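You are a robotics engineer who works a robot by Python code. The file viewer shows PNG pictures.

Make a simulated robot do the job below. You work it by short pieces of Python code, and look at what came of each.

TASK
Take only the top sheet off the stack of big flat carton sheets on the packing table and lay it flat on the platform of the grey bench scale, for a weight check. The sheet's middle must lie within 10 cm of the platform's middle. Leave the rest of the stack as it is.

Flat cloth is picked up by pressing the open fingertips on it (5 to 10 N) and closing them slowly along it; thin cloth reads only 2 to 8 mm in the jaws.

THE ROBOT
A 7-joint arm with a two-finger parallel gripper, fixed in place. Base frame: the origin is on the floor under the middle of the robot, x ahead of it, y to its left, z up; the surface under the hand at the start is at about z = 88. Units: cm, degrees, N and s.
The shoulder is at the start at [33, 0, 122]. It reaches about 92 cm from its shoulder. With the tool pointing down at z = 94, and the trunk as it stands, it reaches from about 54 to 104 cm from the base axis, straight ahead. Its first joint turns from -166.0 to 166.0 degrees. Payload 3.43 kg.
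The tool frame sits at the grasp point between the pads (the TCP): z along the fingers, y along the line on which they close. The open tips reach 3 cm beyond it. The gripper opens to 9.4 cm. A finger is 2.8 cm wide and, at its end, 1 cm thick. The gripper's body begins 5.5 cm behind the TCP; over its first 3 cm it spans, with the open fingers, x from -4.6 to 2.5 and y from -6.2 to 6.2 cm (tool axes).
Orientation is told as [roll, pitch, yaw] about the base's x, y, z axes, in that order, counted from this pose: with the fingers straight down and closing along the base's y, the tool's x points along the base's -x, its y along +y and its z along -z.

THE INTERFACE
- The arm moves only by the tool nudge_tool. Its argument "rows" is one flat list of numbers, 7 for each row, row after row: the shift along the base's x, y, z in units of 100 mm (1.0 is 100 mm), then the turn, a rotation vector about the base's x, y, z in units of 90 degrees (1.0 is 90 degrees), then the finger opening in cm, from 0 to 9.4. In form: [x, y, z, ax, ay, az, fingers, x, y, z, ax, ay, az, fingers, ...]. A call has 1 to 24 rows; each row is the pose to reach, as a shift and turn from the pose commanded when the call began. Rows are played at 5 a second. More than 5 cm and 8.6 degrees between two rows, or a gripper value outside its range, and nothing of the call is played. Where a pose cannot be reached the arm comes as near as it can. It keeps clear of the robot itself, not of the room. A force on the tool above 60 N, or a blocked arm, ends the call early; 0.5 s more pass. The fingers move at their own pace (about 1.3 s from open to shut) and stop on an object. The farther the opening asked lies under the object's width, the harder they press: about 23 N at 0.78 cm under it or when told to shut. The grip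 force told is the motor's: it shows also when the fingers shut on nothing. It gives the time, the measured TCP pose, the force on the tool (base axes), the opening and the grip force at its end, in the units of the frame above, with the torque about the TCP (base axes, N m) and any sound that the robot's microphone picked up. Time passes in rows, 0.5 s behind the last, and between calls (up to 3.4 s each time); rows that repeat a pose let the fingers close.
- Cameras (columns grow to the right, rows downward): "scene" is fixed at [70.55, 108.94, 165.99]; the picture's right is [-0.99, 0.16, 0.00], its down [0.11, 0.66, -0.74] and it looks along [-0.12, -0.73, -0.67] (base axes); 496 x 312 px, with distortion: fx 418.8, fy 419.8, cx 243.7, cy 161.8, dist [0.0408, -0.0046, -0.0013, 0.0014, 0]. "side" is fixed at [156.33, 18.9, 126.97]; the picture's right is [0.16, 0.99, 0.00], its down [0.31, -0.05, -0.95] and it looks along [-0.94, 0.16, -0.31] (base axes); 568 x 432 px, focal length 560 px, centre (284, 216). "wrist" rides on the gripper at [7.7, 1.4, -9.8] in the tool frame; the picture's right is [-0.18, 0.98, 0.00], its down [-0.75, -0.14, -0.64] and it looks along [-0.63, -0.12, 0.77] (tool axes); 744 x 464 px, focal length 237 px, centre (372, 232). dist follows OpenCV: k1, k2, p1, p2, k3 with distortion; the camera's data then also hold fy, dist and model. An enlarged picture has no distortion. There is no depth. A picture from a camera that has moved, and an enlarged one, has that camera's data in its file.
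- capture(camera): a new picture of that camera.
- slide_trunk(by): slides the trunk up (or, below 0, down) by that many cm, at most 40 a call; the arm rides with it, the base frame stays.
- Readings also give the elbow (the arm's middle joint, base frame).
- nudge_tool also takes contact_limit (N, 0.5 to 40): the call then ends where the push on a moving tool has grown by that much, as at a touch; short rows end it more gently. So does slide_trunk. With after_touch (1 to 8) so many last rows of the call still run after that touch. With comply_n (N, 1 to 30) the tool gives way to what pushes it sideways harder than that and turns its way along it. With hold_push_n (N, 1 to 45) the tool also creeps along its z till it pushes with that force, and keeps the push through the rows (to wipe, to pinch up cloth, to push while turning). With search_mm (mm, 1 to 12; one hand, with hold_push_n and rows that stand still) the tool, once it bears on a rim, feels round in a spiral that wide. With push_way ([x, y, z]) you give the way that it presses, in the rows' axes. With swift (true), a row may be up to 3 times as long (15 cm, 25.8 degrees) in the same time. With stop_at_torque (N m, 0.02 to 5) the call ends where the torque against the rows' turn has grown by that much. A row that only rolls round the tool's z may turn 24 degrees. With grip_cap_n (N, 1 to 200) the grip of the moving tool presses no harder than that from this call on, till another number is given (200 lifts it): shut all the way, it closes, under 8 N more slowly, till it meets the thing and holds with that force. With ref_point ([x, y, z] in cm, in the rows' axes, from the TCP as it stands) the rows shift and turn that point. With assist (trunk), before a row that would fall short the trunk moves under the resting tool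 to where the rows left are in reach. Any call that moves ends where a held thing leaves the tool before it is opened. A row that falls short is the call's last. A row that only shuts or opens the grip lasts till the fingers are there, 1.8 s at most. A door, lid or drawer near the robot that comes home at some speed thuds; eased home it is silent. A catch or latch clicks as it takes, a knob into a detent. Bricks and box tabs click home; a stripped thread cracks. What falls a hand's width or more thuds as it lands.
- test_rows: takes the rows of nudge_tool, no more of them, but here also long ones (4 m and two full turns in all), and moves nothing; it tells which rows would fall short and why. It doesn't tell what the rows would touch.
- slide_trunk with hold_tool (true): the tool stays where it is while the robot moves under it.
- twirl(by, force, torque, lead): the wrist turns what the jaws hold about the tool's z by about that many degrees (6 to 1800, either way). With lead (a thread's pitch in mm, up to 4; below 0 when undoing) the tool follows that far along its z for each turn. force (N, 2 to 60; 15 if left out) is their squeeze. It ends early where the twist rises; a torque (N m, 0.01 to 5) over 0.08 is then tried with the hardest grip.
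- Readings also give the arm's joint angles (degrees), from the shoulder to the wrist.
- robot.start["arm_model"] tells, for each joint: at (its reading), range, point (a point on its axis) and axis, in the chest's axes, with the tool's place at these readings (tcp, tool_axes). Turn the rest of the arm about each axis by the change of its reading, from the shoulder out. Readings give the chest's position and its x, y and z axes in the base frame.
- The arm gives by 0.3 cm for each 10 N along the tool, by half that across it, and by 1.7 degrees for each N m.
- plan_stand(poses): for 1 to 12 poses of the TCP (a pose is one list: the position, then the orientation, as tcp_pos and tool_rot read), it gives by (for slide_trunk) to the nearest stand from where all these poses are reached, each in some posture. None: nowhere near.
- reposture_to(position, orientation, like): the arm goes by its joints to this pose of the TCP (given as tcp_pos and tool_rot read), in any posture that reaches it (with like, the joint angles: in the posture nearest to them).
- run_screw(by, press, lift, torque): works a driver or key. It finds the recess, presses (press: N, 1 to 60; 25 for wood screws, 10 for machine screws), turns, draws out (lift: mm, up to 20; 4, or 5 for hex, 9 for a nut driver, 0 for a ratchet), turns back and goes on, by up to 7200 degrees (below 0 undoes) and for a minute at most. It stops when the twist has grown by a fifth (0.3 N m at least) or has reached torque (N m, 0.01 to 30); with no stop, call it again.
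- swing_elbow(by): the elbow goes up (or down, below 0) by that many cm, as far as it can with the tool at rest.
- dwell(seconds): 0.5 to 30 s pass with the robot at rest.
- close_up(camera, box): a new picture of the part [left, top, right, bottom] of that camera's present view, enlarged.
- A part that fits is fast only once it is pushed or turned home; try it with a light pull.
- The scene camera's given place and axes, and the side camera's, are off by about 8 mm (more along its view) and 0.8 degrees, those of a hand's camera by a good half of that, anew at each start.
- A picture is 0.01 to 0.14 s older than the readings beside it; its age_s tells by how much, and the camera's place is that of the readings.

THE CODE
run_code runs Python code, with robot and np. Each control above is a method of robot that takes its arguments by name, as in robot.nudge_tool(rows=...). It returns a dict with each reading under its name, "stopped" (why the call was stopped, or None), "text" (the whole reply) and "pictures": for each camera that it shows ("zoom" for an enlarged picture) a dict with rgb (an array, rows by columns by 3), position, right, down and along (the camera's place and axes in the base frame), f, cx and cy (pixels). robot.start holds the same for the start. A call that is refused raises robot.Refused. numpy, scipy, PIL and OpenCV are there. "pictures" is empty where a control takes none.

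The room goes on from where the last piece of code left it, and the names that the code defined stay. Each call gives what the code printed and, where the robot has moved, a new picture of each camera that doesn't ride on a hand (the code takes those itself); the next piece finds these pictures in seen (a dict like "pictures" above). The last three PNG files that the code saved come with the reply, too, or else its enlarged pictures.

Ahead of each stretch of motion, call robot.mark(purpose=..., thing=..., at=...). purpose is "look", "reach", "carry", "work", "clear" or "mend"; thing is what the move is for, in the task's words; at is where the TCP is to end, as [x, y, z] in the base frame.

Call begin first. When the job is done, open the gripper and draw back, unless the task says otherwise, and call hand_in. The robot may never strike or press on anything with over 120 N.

Request:
begin()

```text
The code runs in /workdir/runs/start0.
t: 0.0
tcp_pos: [42.48, 34.38, 114.9]
tool_rot: [0.0, 0.1, 0.0]
contact_force: [-0.2, 0.3, 0.5]
ft_torque: [0.01, 0.03, 0.03]
finger_gap: 9.41
gripper_force: 0.0
joint angles: [-127.8, 85.9, 64.0, 116.0, -98.1, -115.2, 10.9]
elbow: [13.01, 31.55, 120.87]
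trunk travel left (down, up): [-41.5, 19.5]
chest position: [33.06, 0.03, 121.94]
chest axes: [[1.0, 0.0004, -0.0001], [-0.0004, 1.0, -0.0001], [0.0001, 0.0001, 1.0]]
at 0 s; pictures: scene, side
```

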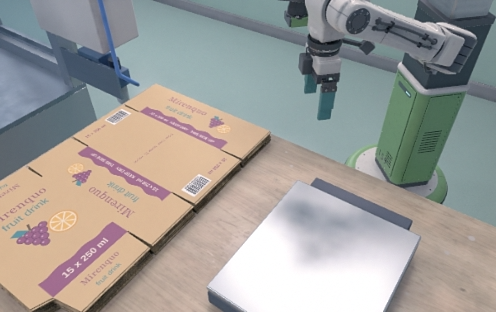

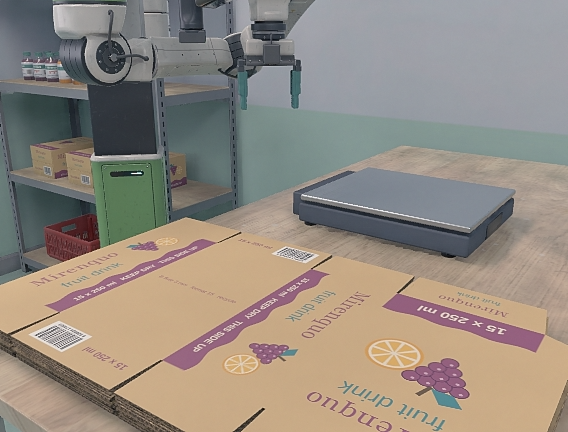

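```python
import numpy as np, cv2
from PIL import Image
print(robot.start.keys())
print(robot.start['arm_model'])
for k,v in robot.start['pictures'].items():
    print(k,{a:(b if a!='rgb' else b.shape) for a,b in v.items()})
def save(p,name,s=1):
    im=Image.fromarray(np.asarray(p['rgb']).astype(np.uint8))
    if s!=1: im=im.resize((int(im.width*s),int(im.height*s)),Image.LANCZOS)
    im.save(name)
w=robot.capture(camera='wrist')
print(w['text'])
W0=w['pictures']['wrist']
print({a:(b if a!='rgb' else b.shape) for a,b in W0.items()})
save(W0,'w.png',2)
save(robot.start['pictures']['scene'],'sc.png',3)
save(robot.start['pictures']['side'],'si.png',2.5)
```

```text
dict_keys(['stopped', 'text', 't', 'tcp_pos', 'tool_rot', 'contact_force', 'ft_torque', 'finger_gap', 'gripper_force', 'joint angles', 'elbow', 'trunk travel left (down, up)', 'chest position', 'chest axes', 'pictures', 'arm_model'])
{'at': [-127.79, 85.86, 63.97, 115.97, -98.06, -115.17, 10.94], 'range': [[-164.0, 164.0], [-66.0, 124.0], [-147.0, 147.0], [2.0, 147.0], [-164.0, 164.0], [-115.0, 115.0], [-172.0, 172.0]], 'point': [[-0.01, -0.02, 10.02], [-0.01, -0.02, 0.02], [-6.81, 8.75, -0.78], [-20.09, 31.38, -1.01], [-11.66, 36.8, 3.95], [9.45, 34.31, 13.46], [9.45, 34.31, 6.46]], 'axis': [[0.0001, 0.0001, -1.0], [0.7903, 0.6128, 0.0001], [-0.6112, 0.7882, -0.0721], [0.3867, 0.2178, -0.8961], [0.8885, 0.1723, 0.4253], [0.1904, -0.9817, 0.0], [0.0, 0.0, -1.0]], 'slides': [False, False, False, False, False, False, False], 'tcp': [9.45, 34.31, -7.04], 'tool_axes': [[-1.0, -0.0006, 0.0], [-0.0006, 1.0, 0.0], [0.0, 0.0, -1.0]]}
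scene {'position': array([ 70.55, 108.94, 165.99]), 'right': array([-0.9874,  0.1583,  0.    ]), 'down': array([ 0.1061,  0.6615, -0.7424]), 'along': array([-0.1175, -0.733 , -0.67  ]), 'f': 418.8, 'cx': 243.7, 'cy': 161.8, 'fy': 419.8, 'dist': array([ 0.0408, -0.0046, -0.0013,  0.0014,  0.    ]), 'model': 'radial', 'age_s': 0.084, 'rgb': (312, 496, 3)}
wrist {'position': array([ 34.72,  35.73, 124.6 ]), 'right': array([1.836e-01, 9.830e-01, 7.000e-04]), 'down': array([ 0.7534, -0.1412,  0.6421]), 'along': array([ 0.6313, -0.1174, -0.7666]), 'f': 237.0, 'cx': 372.0, 'cy': 232.0, 'age_s': 0.095, 'rgb': (464, 744, 3)}
side {'position': array([156.33,  18.9 , 126.97]), 'right': array([0.1637, 0.9865, 0.    ]), 'down': array([ 0.3104, -0.0515, -0.9492]), 'along': array([-0.9364,  0.1554, -0.3147]), 'f': 560.4, 'cx': 284.0, 'cy': 216.0, 'age_s': 0.084, 'rgb': (432, 568, 3)}
taken
{'position': array([ 34.72,  35.73, 124.6 ]), 'right': array([1.836e-01, 9.830e-01, 7.000e-04]), 'down': array([ 0.7534, -0.1412,  0.6421]), 'along': array([ 0.6313, -0.1174, -0.7666]), 'f': 237.0, 'cx': 372.0, 'cy': 232.0, 'age_s': 0.095, 'rgb': (464, 744, 3)}
at 0 s; pictures: w.png, sc.png, si.png
```

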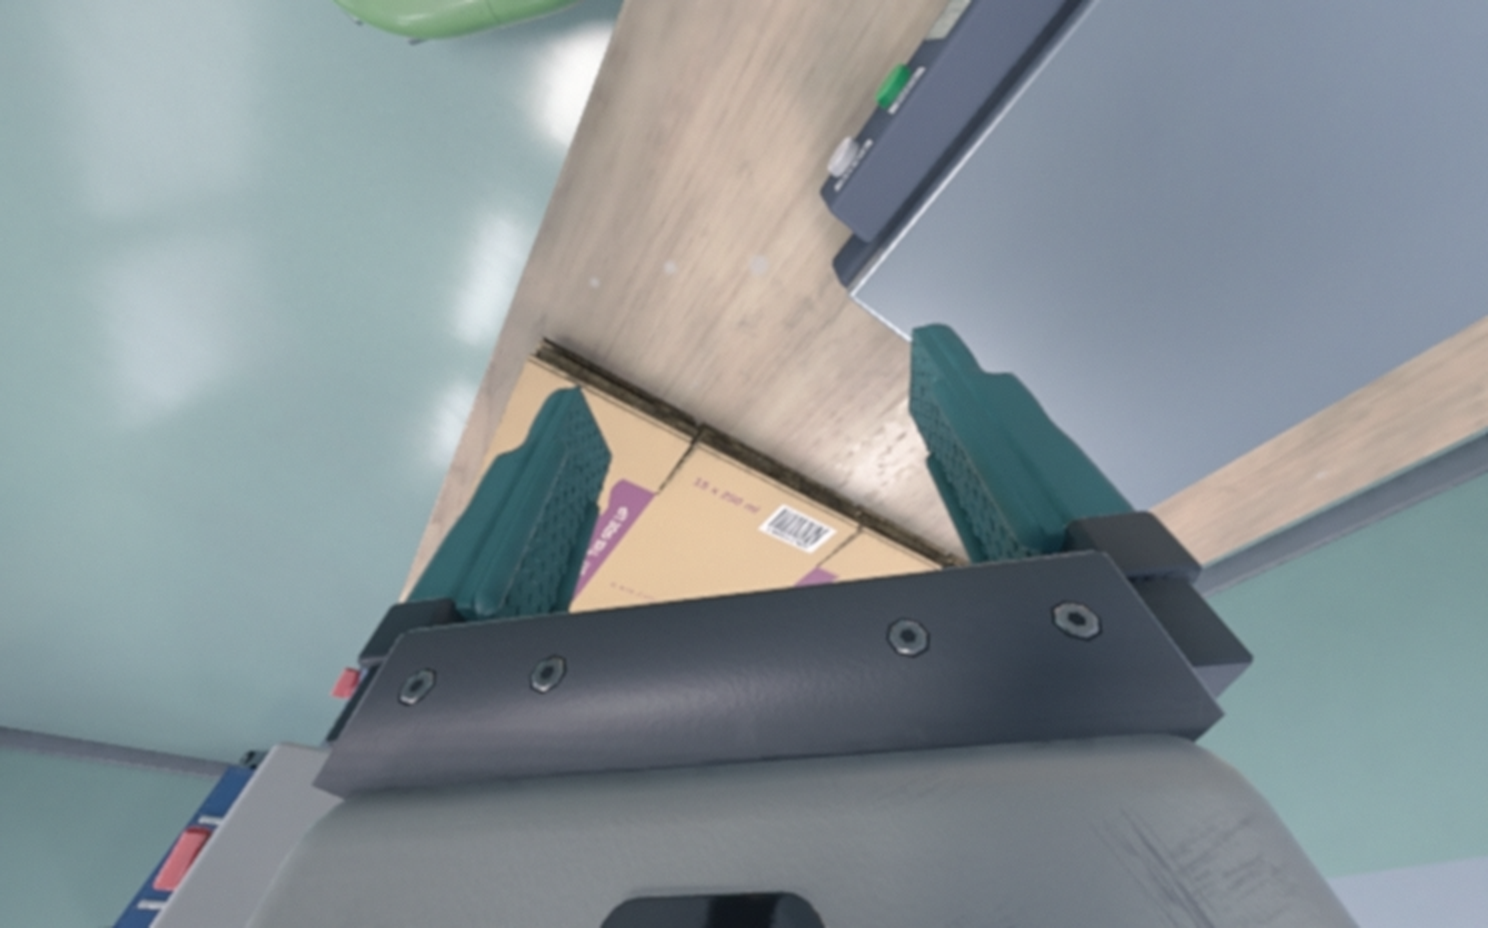

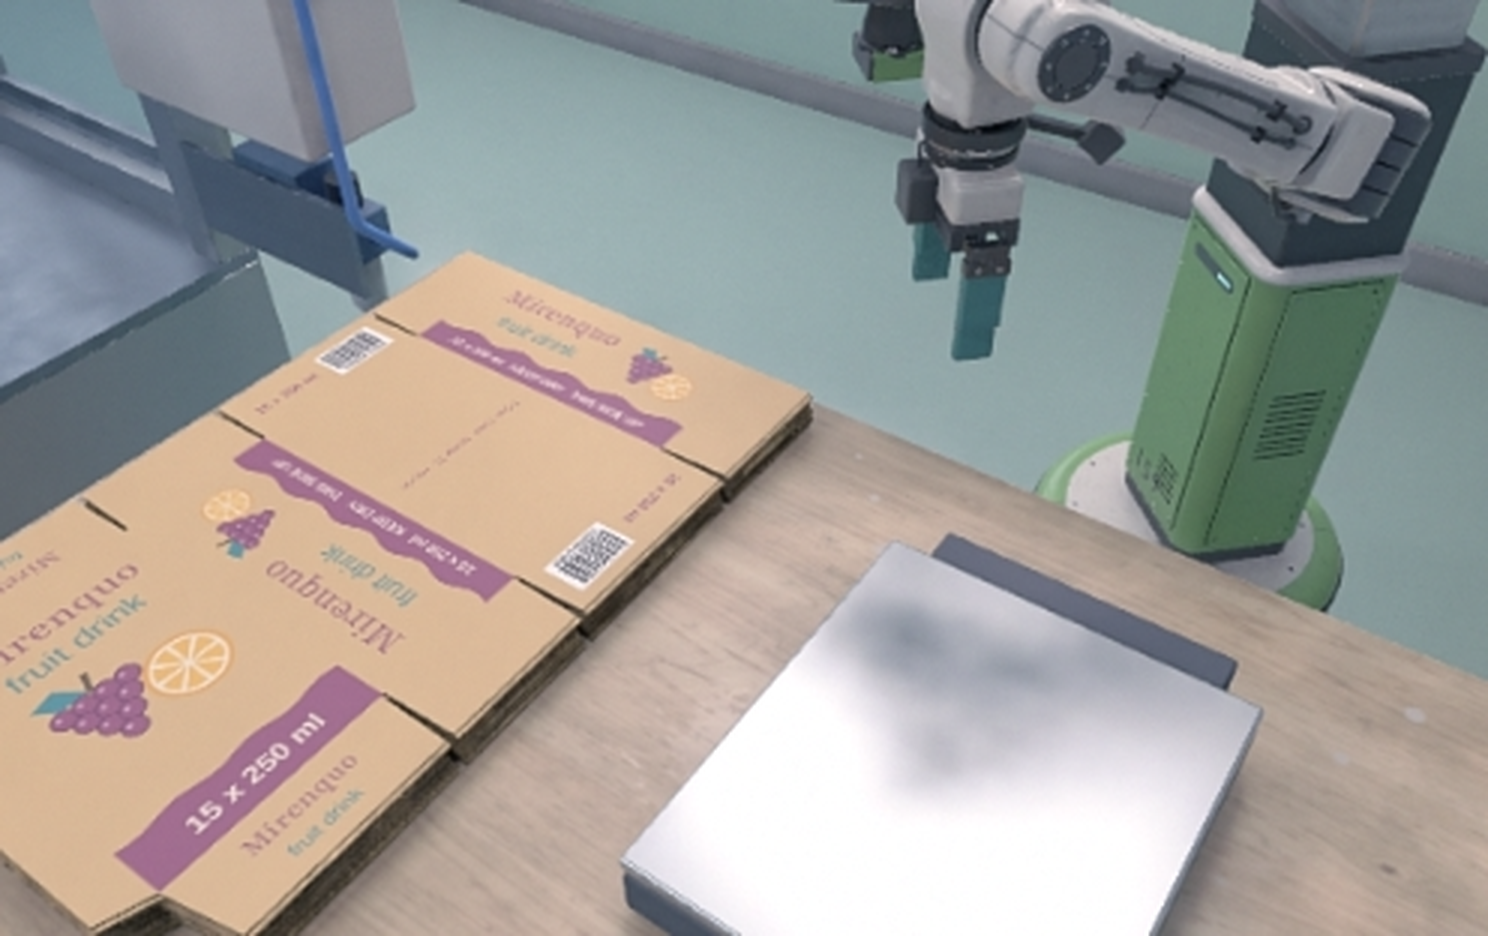

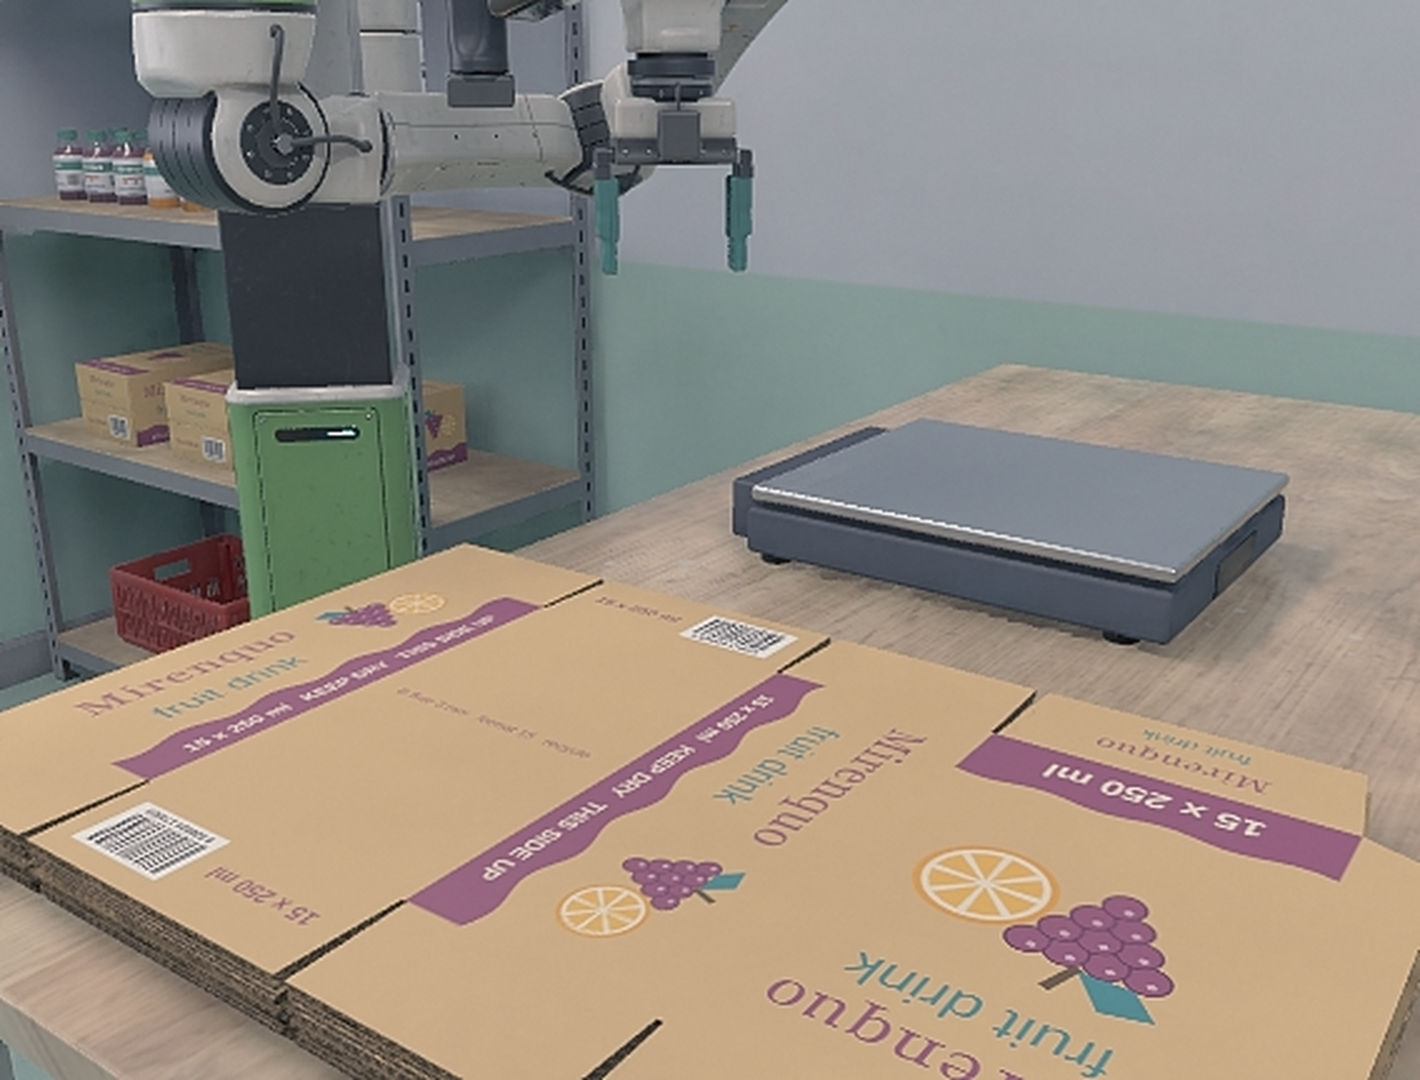

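```python
SC=robot.start['pictures']['scene']; SI=robot.start['pictures']['side']
def ray(p,u,v):
    if 'dist' in p and p.get('dist') is not None:
        K=np.array([[p['f'],0,p['cx']],[0,p.get('fy',p['f']),p['cy']],[0,0,1]])
        x,y=cv2.undistortPoints(np.array([[[u,v]]],float),K,np.array(p['dist'])).ravel()
    else:
        x=(u-p['cx'])/p['f']; y=(v-p['cy'])/p.get('fy',p['f'])
    d=x*np.array(p['right'])+y*np.array(p['down'])+np.array(p['along'])
    return np.array(p['position'],float),d/np.linalg.norm(d)
def onz(p,u,v,z):
    o,d=ray(p,u,v); return o+d*(z-o[2])/d[2]
def tri(*obs):
    A=np.zeros((3,3));b=np.zeros(3);R=[]
    for p,u,v in obs:
        o,d=ray(p,u,v);M=np.eye(3)-np.outer(d,d);A+=M;b+=M@o;R.append((o,M))
    X=np.linalg.solve(A,b)
    return X.round(2),[round(float(np.linalg.norm(M@(X-o))),2) for o,M in R]
def proj(p,X):
    X=np.atleast_2d(np.array(X,float))-np.array(p['position'])
    c=np.stack([X@np.array(p['right']),X@np.array(p['down']),X@np.array(p['along'])],1)
    K=np.array([[p['f'],0,p['cx']],[0,p.get('fy',p['f']),p['cy']],[0,0,1]])
    d=np.array(p['dist']) if p.get('dist') is not None else np.zeros(5)
    return cv2.projectPoints(c,np.zeros(3),np.zeros(3),K,d)[0].reshape(-1,2)
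f=lambda u,v,s:((u+.5)/s-.5,(v+.5)/s-.5)
pts={'cornerNL':((810,392),(466,544),(528,358)),
'slot1L':((722,478),(603,581),(696,441)),
'slot2L':((580,612),(830,640),(860,530)),
'slot3L':((452,740),(1035,690),None),
'slot1R':((376,316),(22,836),None),
'slot2R':((221,413),(280,978),None),
'slot3Rin':((126,529),(660,1022),None),
'scaleA':((893,541),(755,486),(853,294)),
'scaleB':((1261,710),(921,419),None),
'scaleC':((622,860),(1177,572),None),
'notch':((160,892),(1364,837),None),
'orange':((189,663),(986,883),None)}
for k,(a,b,c) in pts.items():
    o=[(SC,*f(*a,3)),(SI,*f(*b,2.5))]
    print(k,tri(*o), tri(*o,(W0,*f(*c,2))) if c else '')
z=robot.close_up(camera='scene',box=[200,100,300,180]); save(z['pictures']['zoom'],'a.png'); print(z['pictures']['zoom']['rgb'].shape)
z=robot.close_up(camera='side',box=[0,300,170,432]); save(z['pictures']['zoom'],'b.png')
z=robot.close_up(camera='wrist',box=[230,140,390,250]); save(z['pictures']['zoom'],'c.png')
```

```text
cornerNL (array([48.33, 16.68, 91.95]), [0.55, 0.55]) (array([48.29, 16.63, 91.94]), [0.52, 0.58, 0.06])
slot1L (array([58.37, 26.82, 91.62]), [0.34, 0.34]) (array([58.41, 26.91, 91.66]), [0.38, 0.31, 0.12])
slot2L (array([71.97, 40.69, 91.49]), [0.38, 0.38]) (array([72.18, 40.7 , 91.7 ]), [0.42, 0.43, 0.27])
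slot3L (array([81.89, 51.25, 91.34]), [0.19, 0.19]) 
slot1R (array([89.9 , -4.89, 91.08]), [0.05, 0.05]) 
slot2R (array([103.61,   9.11,  90.89]), [0.13, 0.13]) 
slot3Rin (array([109.29,  24.48,  91.09]), [0.21, 0.21]) 
scaleA (array([46.67, 40.49, 95.09]), [0.48, 0.48]) (array([46.65, 40.46, 95.07]), [0.47, 0.49, 0.04])
scaleB (array([26.03, 61.11, 95.28]), [0.7, 0.7]) 
scaleC (array([70.93, 65.35, 94.61]), [0.64, 0.64]) 
notch (array([100.71,  60.53,  91.24]), [0.56, 0.56]) 
orange (array([101.76,  40.78,  91.21]), [0.31, 0.31]) 
(312, 496, 3)
at 0 s; pictures: a.png, b.png, c.png
```

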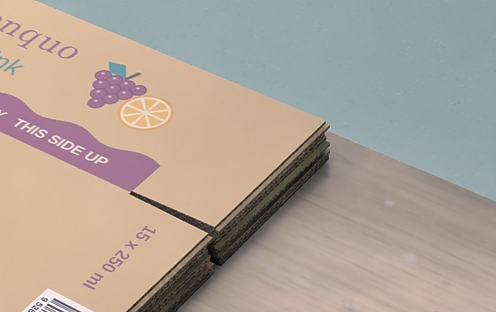

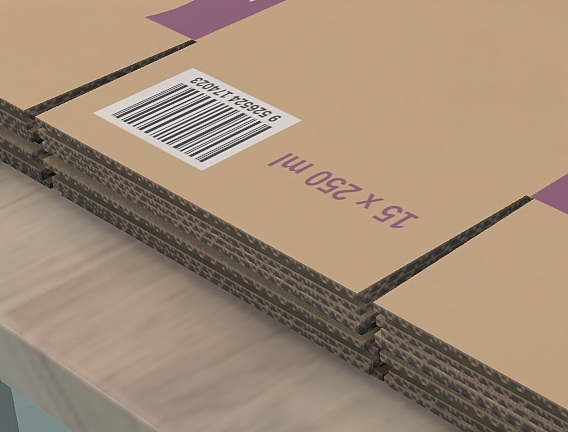

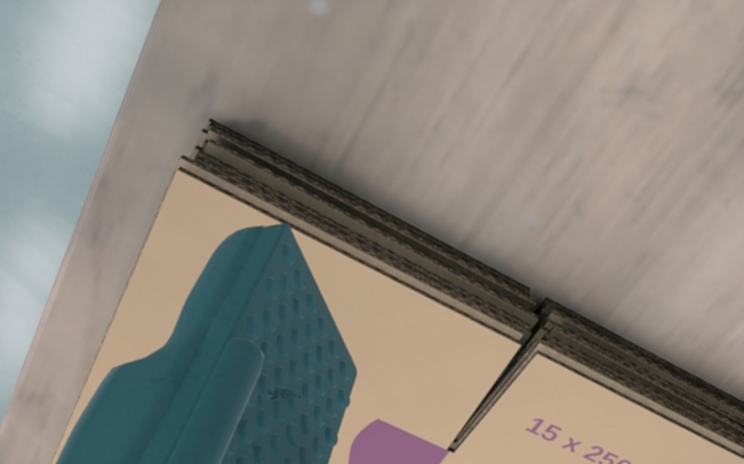

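```python
def ortho(p,z,xr=(0,140),yr=(-40,100),s=7):
    xs=np.arange(xr[1],xr[0],-1/s); ys=np.arange(yr[1],yr[0],-1/s)
    Y,X=np.meshgrid(ys,xs)
    P=np.stack([X.ravel(),Y.ravel(),np.full(X.size,z)],1)
    uv=proj(p,P).reshape(X.shape+(2,)).astype(np.float32)
    dep=((P-p['position'])@p['along']).reshape(X.shape)
    uv[dep<1]=-10
    im=cv2.remap(np.ascontiguousarray(p['rgb']).astype(np.uint8),uv[...,0],uv[...,1],cv2.INTER_CUBIC)
    for x in range(int(np.ceil(xr[0]/10)*10),xr[1]+1,10):
        r=int((xr[1]-x)*s); cv2.line(im,(0,r),(im.shape[1],r),(255,255,255),1); cv2.putText(im,f'x{x}',(2,r-2),0,.4,(255,0,0))
    for y in range(int(np.ceil(yr[0]/10)*10),yr[1]+1,10):
        c=int((yr[1]-y)*s); cv2.line(im,(c,0),(c,im.shape[0]),(255,255,255),1); cv2.putText(im,f'y{y}',(c+2,12),0,.4,(255,0,0))
    return im
Image.fromarray(ortho(SC,91.3)).save('a.png')
Image.fromarray(ortho(SI,91.3)).save('b.png')
Image.fromarray(ortho(W0,88)).save('c.png')
for n,uv in [('NR',(468,251)),('NL',(810,392)),('FL',(95,930)),('notch',(160,892))]:
    print(n,onz(SC,*f(*uv,3),91.4))
for uv in [(820,405),(1030,490),(1487,678)]: print('table edge sc',onz(SC,*f(*uv,3),88))
for uv in [(625,0),(520,280),(410,590)]: print('table edge w',onz(W0,*f(*uv,2),88))
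for uv in [(520,550),(1000,364),(0,995),(130,1075)]: print('table edge si',onz(SI,*f(*uv,2.5),88))
```

```text
NR [ 80.33663564 -15.82004363  91.4       ]
NL [47.8953826  15.12846152 91.4       ]
FL [103.85043324  62.20413661  91.4       ]
notch [100.31727442  60.15524471  91.4       ]
table edge sc [46.30663918 13.07271712 88.        ]
table edge sc [29.87665293 28.4571926  88.        ]
table edge sc [ 2.18410817 55.04754154 88.        ]
table edge w [30.70116422 29.7824319  88.        ]
table edge w [43.75742299 16.72508287 88.        ]
table edge w [ 77.70254683 -16.28011317  88.        ]
table edge si [40.18032807 21.41877563 88.        ]
table edge si [-31.92683077  91.9767973   88.        ]
table edge si [98.80699882 -3.74878144 88.        ]
table edge si [105.31022562   3.16785983  88.        ]
at 0 s; pictures: a.png, b.png, c.png
```

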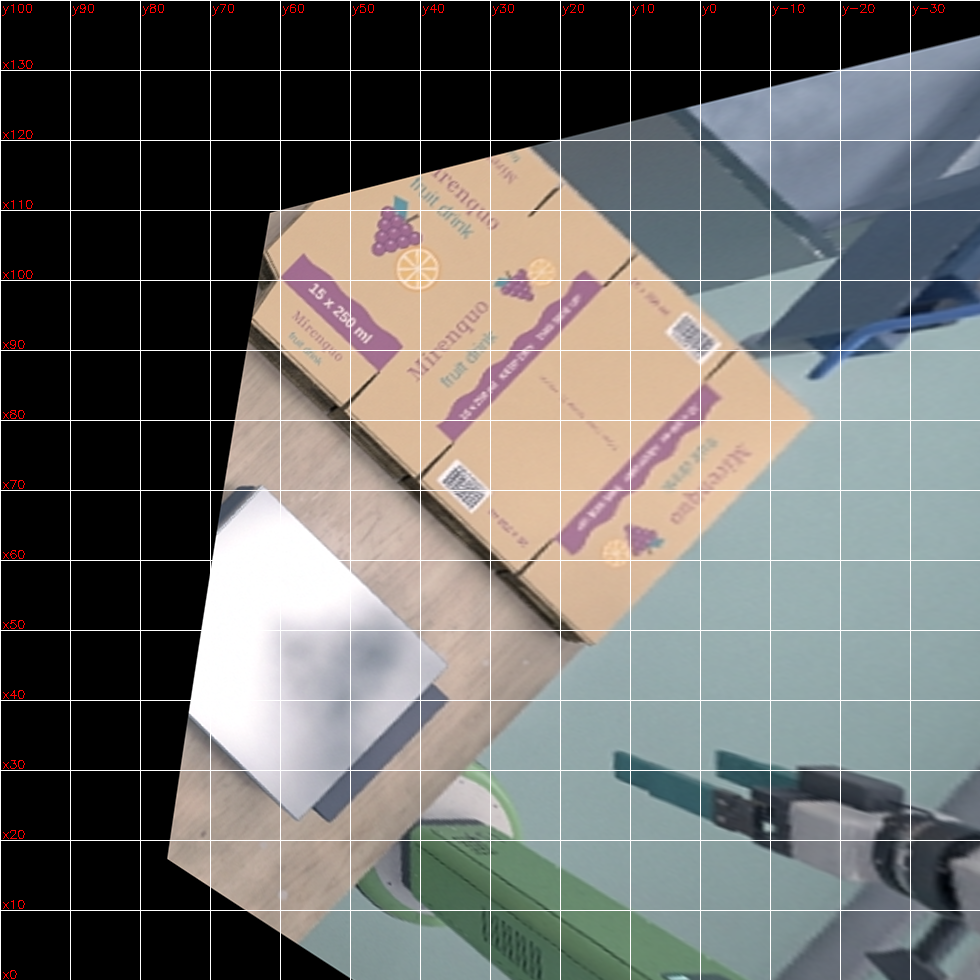

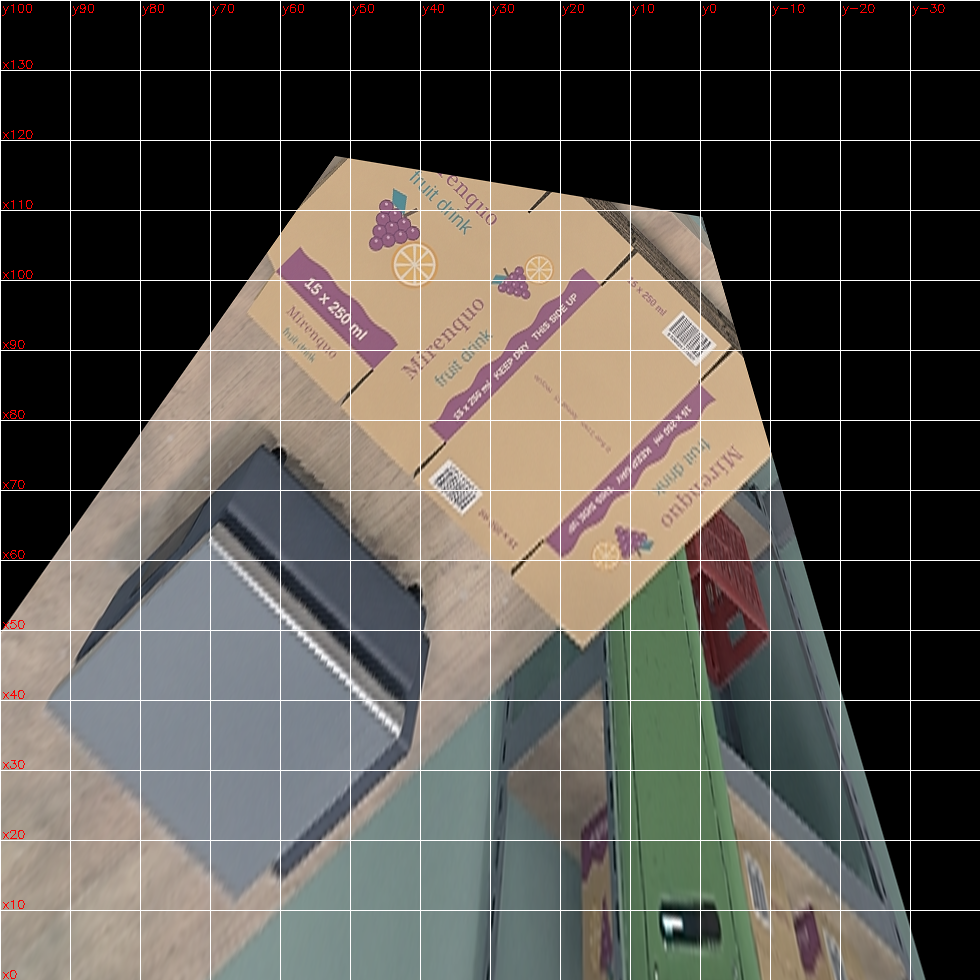

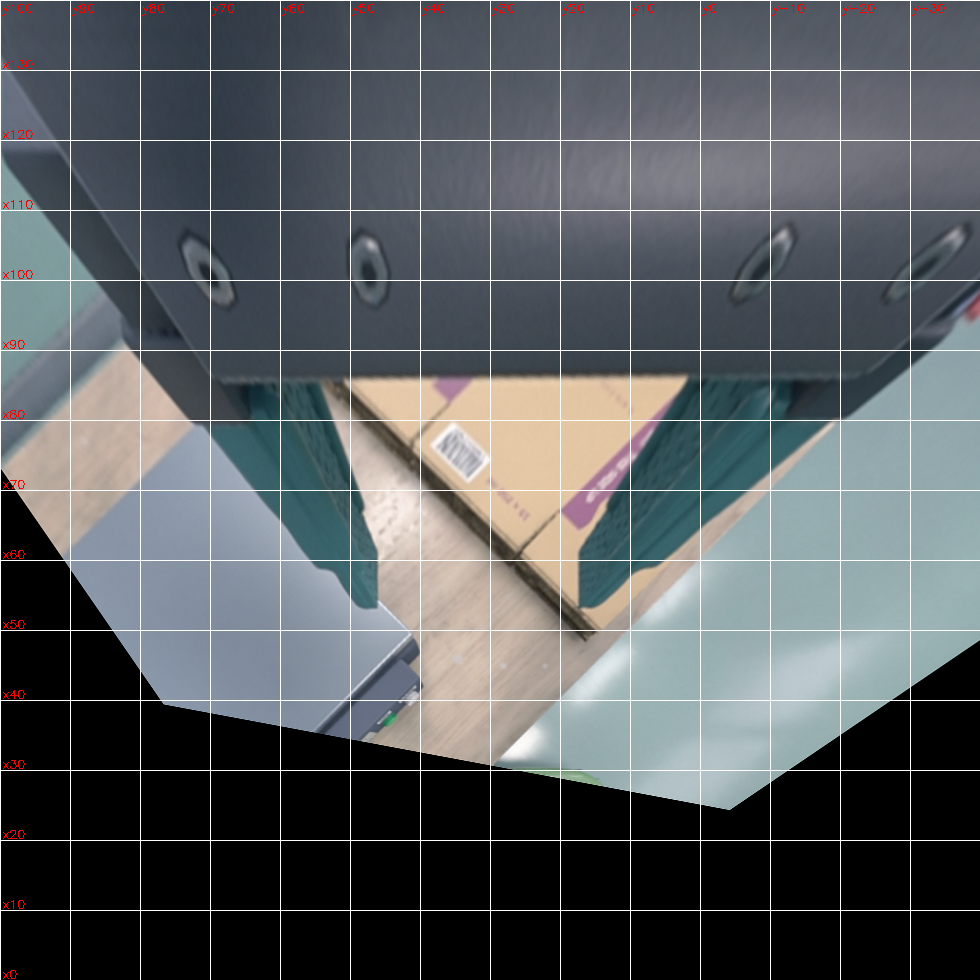

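```python
from scipy.spatial.transform import Rotation as Rot, Slerp
from scipy.optimize import least_squares
AM=robot.start['arm_model']
TH=np.radians(45.5)
U=np.array([np.cos(TH),np.sin(TH),0]);V=np.array([-np.sin(TH),np.cos(TH),0]);Z=np.array([0,0,1.])
def P(u,v,z): return u*U+v*V+z*Z
def uvz(X): X=np.array(X,float); return np.array([X@U,X@V,X@Z]).round(2)
R0=np.diag([-1.,1,-1])
def Rtool(tilt,yaw=0):
    Rd=np.stack([V,U,-Z],1)
    return Rot.from_rotvec(Z*np.radians(yaw)).as_matrix()@Rot.from_rotvec(-V*np.radians(tilt)).as_matrix()@Rd
def rpy(R): return Rot.from_matrix(R@R0.T).as_euler('xyz',degrees=True)
def fromrpy(a): return Rot.from_euler('xyz',a,degrees=True).as_matrix()@R0
print(Rtool(90).round(2),rpy(Rtool(90)))
for k,(a,b,c) in pts.items():
    o=[(SC,*f(*a,3)),(SI,*f(*b,2.5))]
    if c:o.append((W0,*f(*c,2)))
    print(k,uvz(tri(*o)[0]))
for uv in [(625,0),(520,280),(410,590)]: print('table edge w',uvz(onz(W0,*f(*uv,2),88)))
AX=np.array(AM['axis']);AX/=np.linalg.norm(AX,axis=1)[:,None];PT=np.array(AM['point']);Q0=np.array(AM['at']);RG=np.array(AM['range'])
def fk(q,ch=121.94):
    R=np.eye(3);t=np.zeros(3);ps=[]
    for i in range(7):
        ps.append(R@PT[i]+t)
        Ri=Rot.from_rotvec(AX[i]*np.radians(q[i]-Q0[i])).as_matrix()
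        t=R@(PT[i]-Ri@PT[i])+t;R=R@Ri
    c=np.array([33.06,0.03,ch])
    return R@np.array(AM['tcp'])+t+c,R@np.array(AM['tool_axes']).T,np.array(ps)+c
def mkrows(p0,Rr0,way):
    rows=[]
    for p,R,g in way:
        rows+=list((np.array(p)-p0)/10)+list(Rot.from_matrix(R@Rr0.T).as_rotvec(degrees=True)/90)+[g]
    return [float(x) for x in rows]
cur_p=np.array(robot.start['tcp_pos']);cur_R=R0.copy()
vc=-45.3
way=[(P(60,vc,100),Rtool(0),3),(P(60,vc,94.3),Rtool(0),3),(P(50,vc,94.3),Rtool(0),3),(P(45,vc,98),Rtool(15),3),(P(32,vc,96),Rtool(70),3),(P(31,vc,91),Rtool(90),3),(P(39,vc,91),Rtool(90),3),(P(39,vc,105),Rtool(90),3),(P(42,-20,105),Rtool(90),3),(P(46,10,105),Rtool(90),3),(P(46,10,95.5),Rtool(90),3),(P(36,10,95.5),Rtool(90),3)]
r=robot.test_rows(rows=mkrows(cur_p,cur_R,way));print(r)
print(robot.plan_stand(poses=[[float(x) for x in list(p)+list(rpy(R))] for p,R,g in way]))
```

```text
[[-0.71  0.    0.7 ]
 [ 0.7  -0.    0.71]
 [ 0.    1.   -0.  ]] [ 9.00000000e+01  1.27222187e-14 -4.45000000e+01]
cornerNL [ 45.71 -22.79  91.94]
slot1L [ 60.13 -22.8   91.66]
slot2L [ 79.62 -22.96  91.7 ]
slot3L [ 93.95 -22.49  91.34]
slot1R [ 59.52 -67.55  91.08]
slot2R [ 79.12 -67.51  90.89]
slot3Rin [ 94.06 -60.79  91.09]
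scaleA [61.56 -4.91 95.07]
scaleB [61.83 24.27 95.28]
scaleC [96.33 -4.79 94.61]
notch [113.76 -29.41  91.24]
orange [100.41 -44.    91.21]
table edge w [42.76 -1.02 88.  ]
table edge w [ 42.6  -19.49  88.  ]
table edge w [ 42.85 -66.83  88.  ]
{'stopped': None, 'text': "would fall short: row 1, 2, 3, 4, 5, 6, 7, 8, 9, 10, 11, 12 (row 1: the arm would meet the robot's body; short by 38.4 cm and 41.0 degrees; another posture of the arm reaches the last pose; with assist the robot looks for a place from which the rows are in reach)", 'would fall short': "row 1, 2, 3, 4, 5, 6, 7, 8, 9, 10, 11, 12 (row 1: the arm would meet the robot's body; short by 38.4 cm and 41.0 degrees; another posture of the arm reaches the last pose; with assist the robot looks for a place from which the rows are in reach)", 'pictures': {}}
{'stopped': None, 'text': 'by: 10.0', 'by': 10.0, 'pictures': {}}
at 0 s; pictures: scene, side
```

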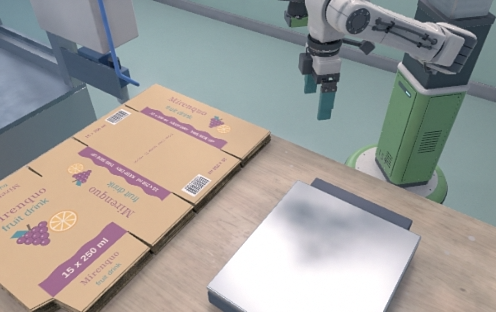

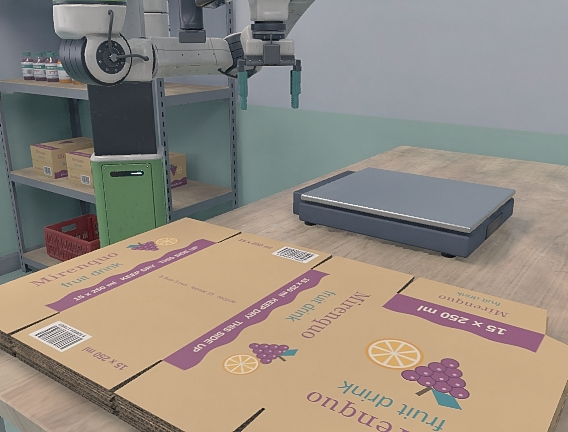

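```python
def rodr(a,t):
    K=np.array([[0,-a[2],a[1]],[a[2],0,-a[0]],[-a[1],a[0],0]]);return np.eye(3)+np.sin(t)*K+(1-np.cos(t))*K@K
TCP0=np.array(AM['tcp']);TA=np.array(AM['tool_axes']).T
def fk(q,ch=121.94,J=False):
    R=np.eye(3);t=np.zeros(3);ps=[];ax=[]
    for i in range(7):
        ps.append(R@PT[i]+t);ax.append(R@AX[i])
        Ri=rodr(AX[i],np.radians(q[i]-Q0[i]))
        t=R@(PT[i]-Ri@PT[i])+t;R=R@Ri
    c=np.array([33.06,0.03,ch]);p=R@TCP0+t+c;ps=np.array(ps)+c;ax=np.array(ax)
    if J: return p,R@TA,ps,np.vstack([np.cross(ax,p-ps).T,ax.T*30])
    return p,R@TA,ps
def ik(p,R,q,ch,it=60):
    q=np.array(q,float)
    for _ in range(it):
        pp,RR,ps,J=fk(q,ch,True)
        e=np.r_[p-pp,30*Rot.from_matrix(R@RR.T).as_rotvec()]
        if np.linalg.norm(e)<.02:break
        for _2 in range(3):
            dq=np.degrees(J.T@np.linalg.solve(J@J.T+1*np.eye(6),e))
            bad=((q<=RG[:,0])&(dq<0))|((q>=RG[:,1])&(dq>0))
            if not bad.any():break
            J[:,bad]=0
        dq*=min(1,20/(np.abs(dq).max()+1e-9))
        q=np.clip(q+dq,RG[:,0],RG[:,1])
    return q,np.linalg.norm(e)
np.set_printoptions(suppress=True,linewidth=200,precision=2)
rng=np.random.default_rng(0)
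keys={'press':(P(60,vc,94.3),Rtool(0)),'dragend':(P(50,vc,94.3),Rtool(0)),'pre':(P(31,vc,91),Rtool(90)),'grasp':(P(39,vc,91),Rtool(90)),'mid':(P(42,-20,104),Rtool(90)),'place':(P(46,10,95.5),Rtool(90))}
for ch in (132,141):
  for k,(p,R) in keys.items():
    S=[]
    for i in range(60):
        q,e=ik(p,R,rng.uniform(RG[:,0],RG[:,1]),ch)
        if e<.05 and all(np.abs(q-s).max()>30 for s in S):S.append(q)
    S.sort(key=lambda q:(q[5]>0,q[0]))
    print(ch,k)
    for q in S:
        if q[5]<0: print('   ',q.round(0),'elbow',fk(q,ch)[2][3].round(0))
```

```text
132 press
    [ -70.   39.   69.  104.  -40. -114.   32.] elbow [ 45.  22. 104.]
    [-68.  76. 104. 100. -73. -79.   9.] elbow [ 50.  32. 122.]
    [ -48.  108.  143.  100. -106.  -37.    9.] elbow [ 59.  25. 140.]
    [  15.  113. -147.  123.   79.  -31.  147.] elbow [ 68.  -7. 143.]
    [  35.   90. -121.  123.   72.  -64.  137.] elbow [ 65. -18. 130.]
    [  42.   39.  -86.  120.   44. -115.  109.] elbow [ 53. -13. 103.]
    [109. -66. -85. 101. -65. -90.  13.] elbow [ 48.  31. 117.]
132 dragend
    [-114.  -43.   75.  135.   46. -113.  111.] elbow [ 46. -21. 104.]
    [-71.  65. 101. 116. -63. -92.  -3.] elbow [ 47.  30. 116.]
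    [-38. 112. 146. 115. -92. -31. -19.] elbow [ 62.  20. 143.]
    [  66.   42. -105.  135.   45. -114.  110.] elbow [ 46. -21. 104.]
    [ 104.  -44.  -92.  118.  -48. -111.   11.] elbow [ 43.  24. 106.]
132 pre
    [-156.   25. -146.  118.  105.  -99.    7.] elbow [20.  3. 97.]
    [-24. -48.  48. 117. 128. -64.  -9.] elbow [ 11. -13. 105.]
    [  53.  -21.   16.  119.   99. -113.   10.] elbow [26.  7. 96.]
    [ 110.   74. -147.  104. -164.  -51.  -68.] elbow [ 23. -33. 119.]
    [ 157.   47. -132.  117.  127.  -65.   -9.] elbow [ 11. -13. 105.]
132 grasp
    [-56. -58.  43. 115. 158. -36. -35.] elbow [ 18. -27. 110.]
    [-20. -40.  40. 121. 115. -59.  -1.] elbow [ 14. -10. 102.]
    [  75.  -25.  -11.  122.   88. -111.    8.] elbow [31. 12. 97.]
    [ 101.   69. -146.  105. -154.  -42.  -76.] elbow [ 29. -33. 116.]
132 mid
    [-129.  -57.   -4.  134.  -94.  -86. -167.] elbow [ 51. -23. 109.]
    [ -60.  -66.    2.  139. -140.  -21. -126.] elbow [ 17. -28. 113.]
132 place
    [ -44.  -21.  -63.   92. -113.  -62. -172.] elbow [22. -6. 97.]
    [ -20.  -49.  -48.  100. -164.  -35. -138.] elbow [  7.  -7. 106.]
    [  -9.  -63.  -40.  109.  156.  -31. -105.] elbow [  1.  -3. 113.]
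    [ 137.   22.  117.   92. -113.  -62. -172.] elbow [22. -6. 97.]
141 press
    [-137.  -25.   95.  108.   26. -109.   94.] elbow [ 47.  -8. 108.]
    [-74.  40.  83.  95. -40. -98.  32.] elbow [ 43.  22. 113.]
    [-64.  74. 115.  91. -72. -67.  10.] elbow [ 51.  30. 129.]
    [ -56.   15.   39.  100.  -10. -112.   58.] elbow [ 42.   9. 106.]
    [ -45.   96.  146.   90. -100.  -34.    7.] elbow [ 61.  25. 142.]
    [  32.   81. -129.  113.   64.  -59.  136.] elbow [ 65. -17. 133.]
    [  45.   29.  -89.  109.   30. -107.   98.] elbow [ 48. -10. 109.]
    [ 106.  -35. -103.   96.  -35. -102.   36.] elbow [ 42.  20. 111.]
    [112. -66. -73.  91. -65. -75.  14.] elbow [ 49.  30. 125.]
141 dragend
    [-123.  -66.   53.  126.   48.  -79.  126.] elbow [ 53. -26. 124.]
    [-75.  54. 107. 108. -51. -88.   5.] elbow [ 44.  27. 118.]
    [-38.  97. 147. 105. -80. -33. -24.] elbow [ 64.  21. 143.]
    [  51.   76. -132.  126.   51.  -68.  134.] elbow [ 58. -26. 129.]
    [  71.   40. -117.  124.   36. -101.  105.] elbow [ 44. -20. 112.]
    [  75.   -8.  -87.  116.   -9. -115.   52.] elbow [ 35.   6. 104.]
    [  96.  -36.  -83.  110.  -37. -102.   21.] elbow [ 39.  21. 111.]
141 pre
    [-164.   23. -143.  100.  102.  -98.   -8.] elbow [ 21.   1. 106.]
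    [-120.  -66.   -8.   76. -103.  -95. -102.] elbow [ 49. -28. 122.]
    [ -78.  -64.   28.   84. -160.  -60.  -74.] elbow [ 28. -31. 122.]
    [-55. -55.  41.  92. 164. -56. -47.] elbow [ 19. -25. 118.]
    [-30. -42.  47.  98. 131. -67. -23.] elbow [ 14. -14. 112.]
    [ 17. -22.  36. 100. 102. -98.  -8.] elbow [ 22.   1. 106.]
    [ 141.   47. -135.   96.  141.  -62.  -30.] elbow [ 15. -18. 114.]
141 grasp
    [-144.  -64.  -14.   79.  -79. -106. -103.] elbow [ 58. -19. 121.]
    [-57. -49.  42.  96. 157. -46. -42.] elbow [ 21. -23. 114.]
    [ -5. -28.  34. 103. 108. -75. -11.] elbow [ 19.  -3. 107.]
    [ 38. -21.  11. 104.  93. -95.  -7.] elbow [ 25.   5. 105.]
    [ 101.   58. -146.   88. -164.  -49.  -72.] elbow [ 30. -30. 119.]
    [ 146.   38. -138.  101.  128.  -56.  -21.] elbow [ 17. -14. 110.]
141 mid
    [ -60.  -60.    3.  124. -152.  -28. -112.] elbow [ 18. -26. 119.]
141 place
    [-162.   -4.   28.   74.  -89.  -88. -161.] elbow [ 33.   2. 104.]
    [ -56.   -9.  -62.   74. -104.  -76. -159.] elbow [ 28.  -2. 104.]
    [ -30.  -28.  -58.   77. -135.  -56. -149.] elbow [ 18.  -5. 107.]
    [  -7.  -53.  -39.   90.  163.  -41. -108.] elbow [  5.  -1. 116.]
    [   8.    4. -143.   74.  -88.  -89. -161.] elbow [ 33.   2. 104.]
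    [  98.    5.  136.   74.  -96.  -82. -160.] elbow [ 30.   0. 104.]
    [ 143.   21.  118.   76. -122.  -63. -154.] elbow [ 22.  -4. 106.]
    [ 153.   -9.   62.   74.  -79.  -96. -160.] elbow [ 35.   5. 104.]
    [ 157.   36.  129.   81. -153.  -48. -138.] elbow [ 14.  -5. 110.]
at 0 s; pictures: none, as the robot has not moved
```

```python
print(tri((SC,*f(1197,195,3)),(SI,*f(228,392,2.5))),tri((SC,*f(1270,275,3)),(SI,*f(395,395,2.5))))
def interp(way,step=2.,ang=4.):
    out=[]
    for a,b in zip(way[:-1],way[1:]):
        rv=Rot.from_matrix(b[1]@a[1].T).as_rotvec()
        n=max(1,int(np.ceil(max(np.linalg.norm(b[0]-a[0])/step,np.degrees(np.linalg.norm(rv))/ang))))
        out.append([(a[0]+(b[0]-a[0])*i/n,Rot.from_rotvec(rv*i/n).as_matrix()@a[1]) for i in range(1,n+1)])
    return out
def Rt(tilt,roll=0,yaw=0): return Rtool(tilt,yaw)@Rot.from_rotvec([0,0,-np.radians(roll)]).as_matrix()
def colclr(ps,p):
    pts=np.vstack([ps[3]+(ps[5]-ps[3])*t for t in np.linspace(0,1,5)]+[ps[4],ps[6]])
    d=np.hypot(np.maximum(np.abs(pts[:,0])-10,0),np.maximum(np.abs(pts[:,1])-9,0))
    return d.min()-7
def job(tilt,r1,r2):
    return [(P(57,vc,100),Rt(tilt,r1)),(P(57,vc,94),Rt(tilt,r1)),(P(47,vc,94),Rt(tilt,r1)),(P(44,vc,97),Rt(tilt,r1)),(P(31,vc,93),Rt(90,r2)),(P(39,vc,91),Rt(90,r2)),(P(40,vc,103),Rt(95,r2)),(P(46,-20,105),Rt(95,r2)),(P(46,10,103),Rt(95,r2)),(P(46,10,95.5),Rt(90,r2)),(P(38,10,95.5),Rt(90,r2))]
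def sim(q,way,ch,verbose=False):
    worst=0;marg=99;clr=99;tot=0
    for seg in interp(way):
        for p,R in seg:
            qn,e=ik(p,R,q,ch,15);tot+=np.abs(qn-q).max();q=qn;worst=max(worst,e)
            marg=min(marg,np.minimum(q-RG[:,0],RG[:,1]-q).min());ps=fk(q,ch)[2];clr=min(clr,colclr(ps,p))
            if worst>3 and not verbose: return worst,marg,clr,tot
        if verbose:print(uvz(p),q.round(0),'el',ps[3].round(0),round(e,2))
    return worst,marg,clr,tot
def jl(qa,qb,ch):
    F=[fk(qa+(qb-qa)*t,ch) for t in np.linspace(0,1,21)];X=np.array([a[0] for a in F])
    return np.linalg.norm(np.diff(X,axis=0),axis=1).sum(),np.linalg.norm(X[-1]-X[0]),X[:,2].min(),sum(np.degrees(Rot.from_matrix(a[1]@b[1].T).magnitude()) for a,b in zip(F[:-1],F[1:]))
import time;t0=time.time()
ch=140
qs=Q0.copy()
for c in np.linspace(121.94,ch,10): qs,e=ik(cur_p,cur_R,qs,c)
print('after trunk',qs)
res=[]
for tilt,r1,r2 in [(0,0,0),(30,0,0),(55,0,0),(0,90,180),(0,180,180),(30,180,180)]:
    way=job(tilt,r1,r2);S=[]
    for i in range(70):
        q,e=ik(*way[0],rng.uniform(RG[:,0],RG[:,1]),ch,30)
        if e<.05 and all(np.abs(q-s).max()>20 for s in S):S.append(q)
    for q in S:
        r=sim(q,way,ch)
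        if r[0]<.5: print(tilt,r1,r2,q.round(0),np.round(r,1),np.round(jl(qs,q,ch)));res.append((tilt,r1,r2,q,r))
print(time.time()-t0)
```

```text
(array([-1.23, -8.75, 94.41]), [0.33, 0.33]) (array([-1.14,  8.75, 94.09]), [1.06, 1.06])
after trunk [-134.7    70.01   83.77  120.36  -75.4  -105.13   17.38]
0 0 0 [-129.  -37.   86.  122.   41. -113.  107.] [  0.    0.   -7.  373.5] [49. 42. 97. 52.]
0 0 0 [ 107.  -33. -108.  108.  -35. -114.   33.] [  0.    0.   -7.  375.9] [115.  42.  93. 163.]
30 0 0 [-115.  -66.   53.  132.   29.  -58.  130.] [  0.    0.   -7.  344.6] [ 52.  42. 100.  98.]
30 0 0 [ -10.   -3.   -4.  129.   15. -100.   64.] [  0.    0.   -7.  284.8] [ 69.  42. 100.  85.]
30 0 0 [  74.  -10.  -81.  128.    9. -103.   53.] [  0.    0.   -7.  334.9] [ 95.  42.  99. 133.]
30 0 0 [-63.  -6.  46. 130.  18. -98.  70.] [  0.    0.   -7.  312.5] [ 53.  42. 100.  66.]
30 0 0 [-103.  -42.   62.  132.   30.  -76.  105.] [  0.    0.   -7.  343.7] [ 50.  42. 100.  77.]
55 0 0 [ 37. -16. -34. 131.  32. -81.  44.] [  0.    0.   -7.  288.3] [ 86.  42. 100. 116.]
55 0 0 [ 117.  -64.  -62.  125.   -3. -108.  -21.] [  0.    0.   -7.  328.3] [159.  42.  86. 198.]
55 0 0 [-45. -20.  31. 132.  34. -64.  64.] [  0.    0.   -7.  274.7] [ 63.  42. 100.  95.]
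55 0 0 [-75. -35.  45. 131.  28. -48.  85.] [  0.    0.   -7.  262.3] [ 58.  42. 100. 100.]
55 0 0 [-10. -15.   4. 132.  34. -72.  54.] [  0.    0.   -7.  253.3] [ 72.  42. 100. 100.]
55 0 0 [-97. -56.  42. 126.   5. -31. 126.] [  0.    0.   -7.  231.1] [ 57.  42. 100. 119.]
55 0 0 [ 105.  -51.  -44.  122. -162.  105.  159.] [  0.    0.   -7.  297.1] [139.  42.  94. 342.]
55 0 0 [-106.  -66.   39.  122.  -17.  -25.  158.] [  0.    0.   -7.  262.7] [ 57.  42. 100. 135.]
55 0 0 [  97.  -43.  -66.  129.   16. -102.    8.] [  0.    0.   -7.  307.4] [125.  42.  90. 161.]
0 90 180 [-129.  -34.   88.  122.   38. -115.   15.] [  0.    0.   -7.  368.3] [49. 42. 97. 52.]
0 180 180 [-132.  -35.  106.  107. -143.  113.   84.] [  0.    0.   -7.  349.2] [ 91.  42.  99. 277.]
0 180 180 [-135.  -66.   80.  104. -116.   86.  106.] [  0.    0.   -7.  352.5] [ 91.  42.  99. 280.]
30 180 180 [  47.   -4.  -37.  122. -158.  100.   42.] [  0.    0.   -7.  307.5] [138.  42. 100. 318.]
30 180 180 [  -8.   -2.   15.  121. -156.   99.   45.] [  0.    0.   -7.  273.1] [123.  42. 100. 292.]
6.962023973464966
at 0 s; pictures: none, as the robot has not moved
```

```python
def colclr(ps,p):
    pts=np.vstack([ps[3]+(ps[5]-ps[3])*t for t in np.linspace(0,1,5)]+[ps[4],ps[6]])
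    d=np.hypot(np.maximum(np.abs(pts[:,0]+10)-9,0),np.maximum(np.abs(pts[:,1])-9,0))
    return d.min()-7
for tilt,q in [(0,[-129,-37,86,122,41,-113,107]),(0,[-123,-60,53,126,48,-79,126]),(25,[-103,-42,62,132,30,-76,105]),(25,[-70,20,83,105,-20,-98,32])]:
    way=job(tilt,0,0);q,e=ik(*way[0],q,ch);print(tilt,q.round(0),e)
    print(sim(q,way,ch,True))
```

```text
0 [-129.  -37.   86.  122.   41. -113.  107.] 0.00046072452336829426
[ 57.  -45.3  94. ] [-126.  -35.   79.  115.   35. -105.  103.] el [ 48. -15. 109.] 0.0
[ 47.  -45.3  94. ] [ -99.  -38.   59.  128.   33. -104.  100.] el [ 40. -20. 109.] 0.0
[ 44.  -45.3  97. ] [ -94.  -40.   58.  136.   35. -108.  100.] el [ 38. -22. 110.] 0.0
[ 31.  -45.3  93. ] [-33. -48.  46. 104. 135. -62. -23.] el [ 13. -16. 113.] 0.0
[ 39.  -45.3  91. ] [-37. -41.  42. 103. 131. -54. -22.] el [ 17. -15. 110.] 0.0
[ 40.  -45.3 103. ] [-37. -48.  45. 123. 133. -46. -11.] el [ 14. -18. 113.] 0.0
[ 46. -20. 105.] [-23. -59.  -1. 139. 123. -26. -35.] el [  5. -12. 118.] 0.0
[ 46.  10. 103.] [ -3. -66. -37. 107. 142. -40. -93.] el [  0.   0. 122.] 0.0
[46.  10.  95.5] [  1. -61. -34.  96. 142. -42. -92.] el [  2.   2. 120.] 0.0
[38.  10.  95.5] [ -6. -66. -28.  95. 148. -51. -96.] el [  1.  -2. 122.] 0.0
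(np.float64(0.019942202424516983), np.float64(0.0), np.float64(-5.677396345405938), np.float64(373.5786307892002))
0 [-132.  -66.   69.  124.   59.  -88.  126.] 0.00014574907551597369
[ 57.  -45.3  94. ] [-133.  -62.   64.  118.   53.  -83.  124.] el [ 57. -21. 121.] 0.0
[ 47.  -45.3  94. ] [-116.  -65.   52.  130.   46.  -81.  123.] el [ 50. -28. 122.] 0.0
[ 44.  -45.3  97. ] [-110.  -66.   52.  137.   46.  -85.  122.] el [ 47. -30. 123.] 0.02
[ 31.  -45.3  93. ] [-33. -48.  46. 104. 135. -62. -23.] el [ 13. -16. 113.] 0.0
[ 39.  -45.3  91. ] [-37. -41.  42. 103. 131. -54. -22.] el [ 17. -15. 110.] 0.0
[ 40.  -45.3 103. ] [-37. -48.  45. 123. 133. -46. -11.] el [ 14. -18. 113.] 0.0
[ 46. -20. 105.] [-23. -59.  -1. 139. 123. -26. -35.] el [  5. -12. 118.] 0.0
[ 46.  10. 103.] [ -3. -66. -37. 107. 142. -40. -93.] el [  0.   0. 122.] 0.0
[46.  10.  95.5] [  1. -61. -34.  96. 142. -42. -92.] el [  2.   2. 120.] 0.0
[38.  10.  95.5] [ -6. -66. -28.  95. 148. -51. -96.] el [  1.  -2. 122.] 0.0
(np.float64(0.019942202424507473), np.float64(0.0), np.float64(-5.677396345405938), np.float64(360.1601786517351))
25 [-108.  -43.   65.  131.   32.  -82.  107.] 0.0004582478125787087
[ 57.  -45.3  94. ] [-105.  -40.   58.  124.   28.  -74.  104.] el [ 42. -21. 111.] 0.0
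[ 47.  -45.3  94. ] [-86. -50.  43. 133.  27. -67. 101.] el [ 34. -27. 114.] 0.0
[ 44.  -45.3  97. ] [-82. -55.  43. 140.  29. -68. 101.] el [ 31. -29. 117.] 0.0
[ 31.  -45.3  93. ] [-34. -48.  46. 103. 136. -62. -23.] el [ 13. -16. 113.] 0.0
[ 39.  -45.3  91. ] [-37. -41.  42. 103. 131. -54. -22.] el [ 17. -15. 110.] 0.0
[ 40.  -45.3 103. ] [-37. -48.  45. 123. 133. -45. -11.] el [ 14. -18. 113.] 0.0
[ 46. -20. 105.] [-23. -59.  -1. 139. 123. -26. -35.] el [  6. -12. 118.] 0.0
[ 46.  10. 103.] [ -3. -66. -37. 107. 142. -40. -93.] el [  0.   0. 122.] 0.0
[46.  10.  95.5] [  1. -61. -34.  96. 142. -42. -92.] el [  2.   2. 120.] 0.0
[38.  10.  95.5] [ -6. -66. -28.  95. 148. -51. -96.] el [  1.  -2. 122.] 0.0
(np.float64(0.01994220242452951), np.float64(0.0), np.float64(-5.677396345405931), np.float64(350.5995284627094))
25 [ -86.   29.   89.  123.   -9. -107.   33.] 0.0012430663717517148
[ 57.  -45.3  94. ] [-92.  28.  98. 117.  -7. -97.  32.] el [ 36.  17. 107.] 0.0
[ 47.  -45.3  94. ] [ -99.   29.  118.  128.   -2. -104.   19.] el [ 34.  17. 107.] 0.0
[ 44.  -45.3  97. ] [ -98.   28.  119.  134.   -1. -111.   18.] el [ 34.  16. 107.] 0.0
[ 31.  -45.3  93. ] [ -76.   14.  147.   98.   80. -115.   -4.] el [ 36.   5. 103.] 8.22
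[ 39.  -45.3  91. ] [ -78.   22.  147.  102.   74. -115.   -8.] el [ 37.  10. 104.] 3.44
[ 40.  -45.3 103. ] [ -82.   27.  147.  124.   85. -115.   14.] el [ 37.  14. 106.] 4.21
[ 46. -20. 105.] [-101.   68.  147.  147.   51. -115.  -10.] el [ 29.  33. 123.] 13.09
[ 46.  10. 103.] [-164.   77.  147.  108.  113.  -50.  -77.] el [ -0.  12. 129.] 4.75
[46.  10.  95.5] [-164.   66.  147.   92.  126.  -49.  -86.] el [  2.  11. 122.] 5.01
[38.  10.  95.5] [-164.   56.  147.   61.  146.  -74. -107.] el [  6.  10. 117.] 10.57
(np.float64(18.100934315599794), np.float64(0.0), np.float64(-4.210958649870211), np.float64(381.37609302611486))
at 0 s; pictures: none, as the robot has not moved
```

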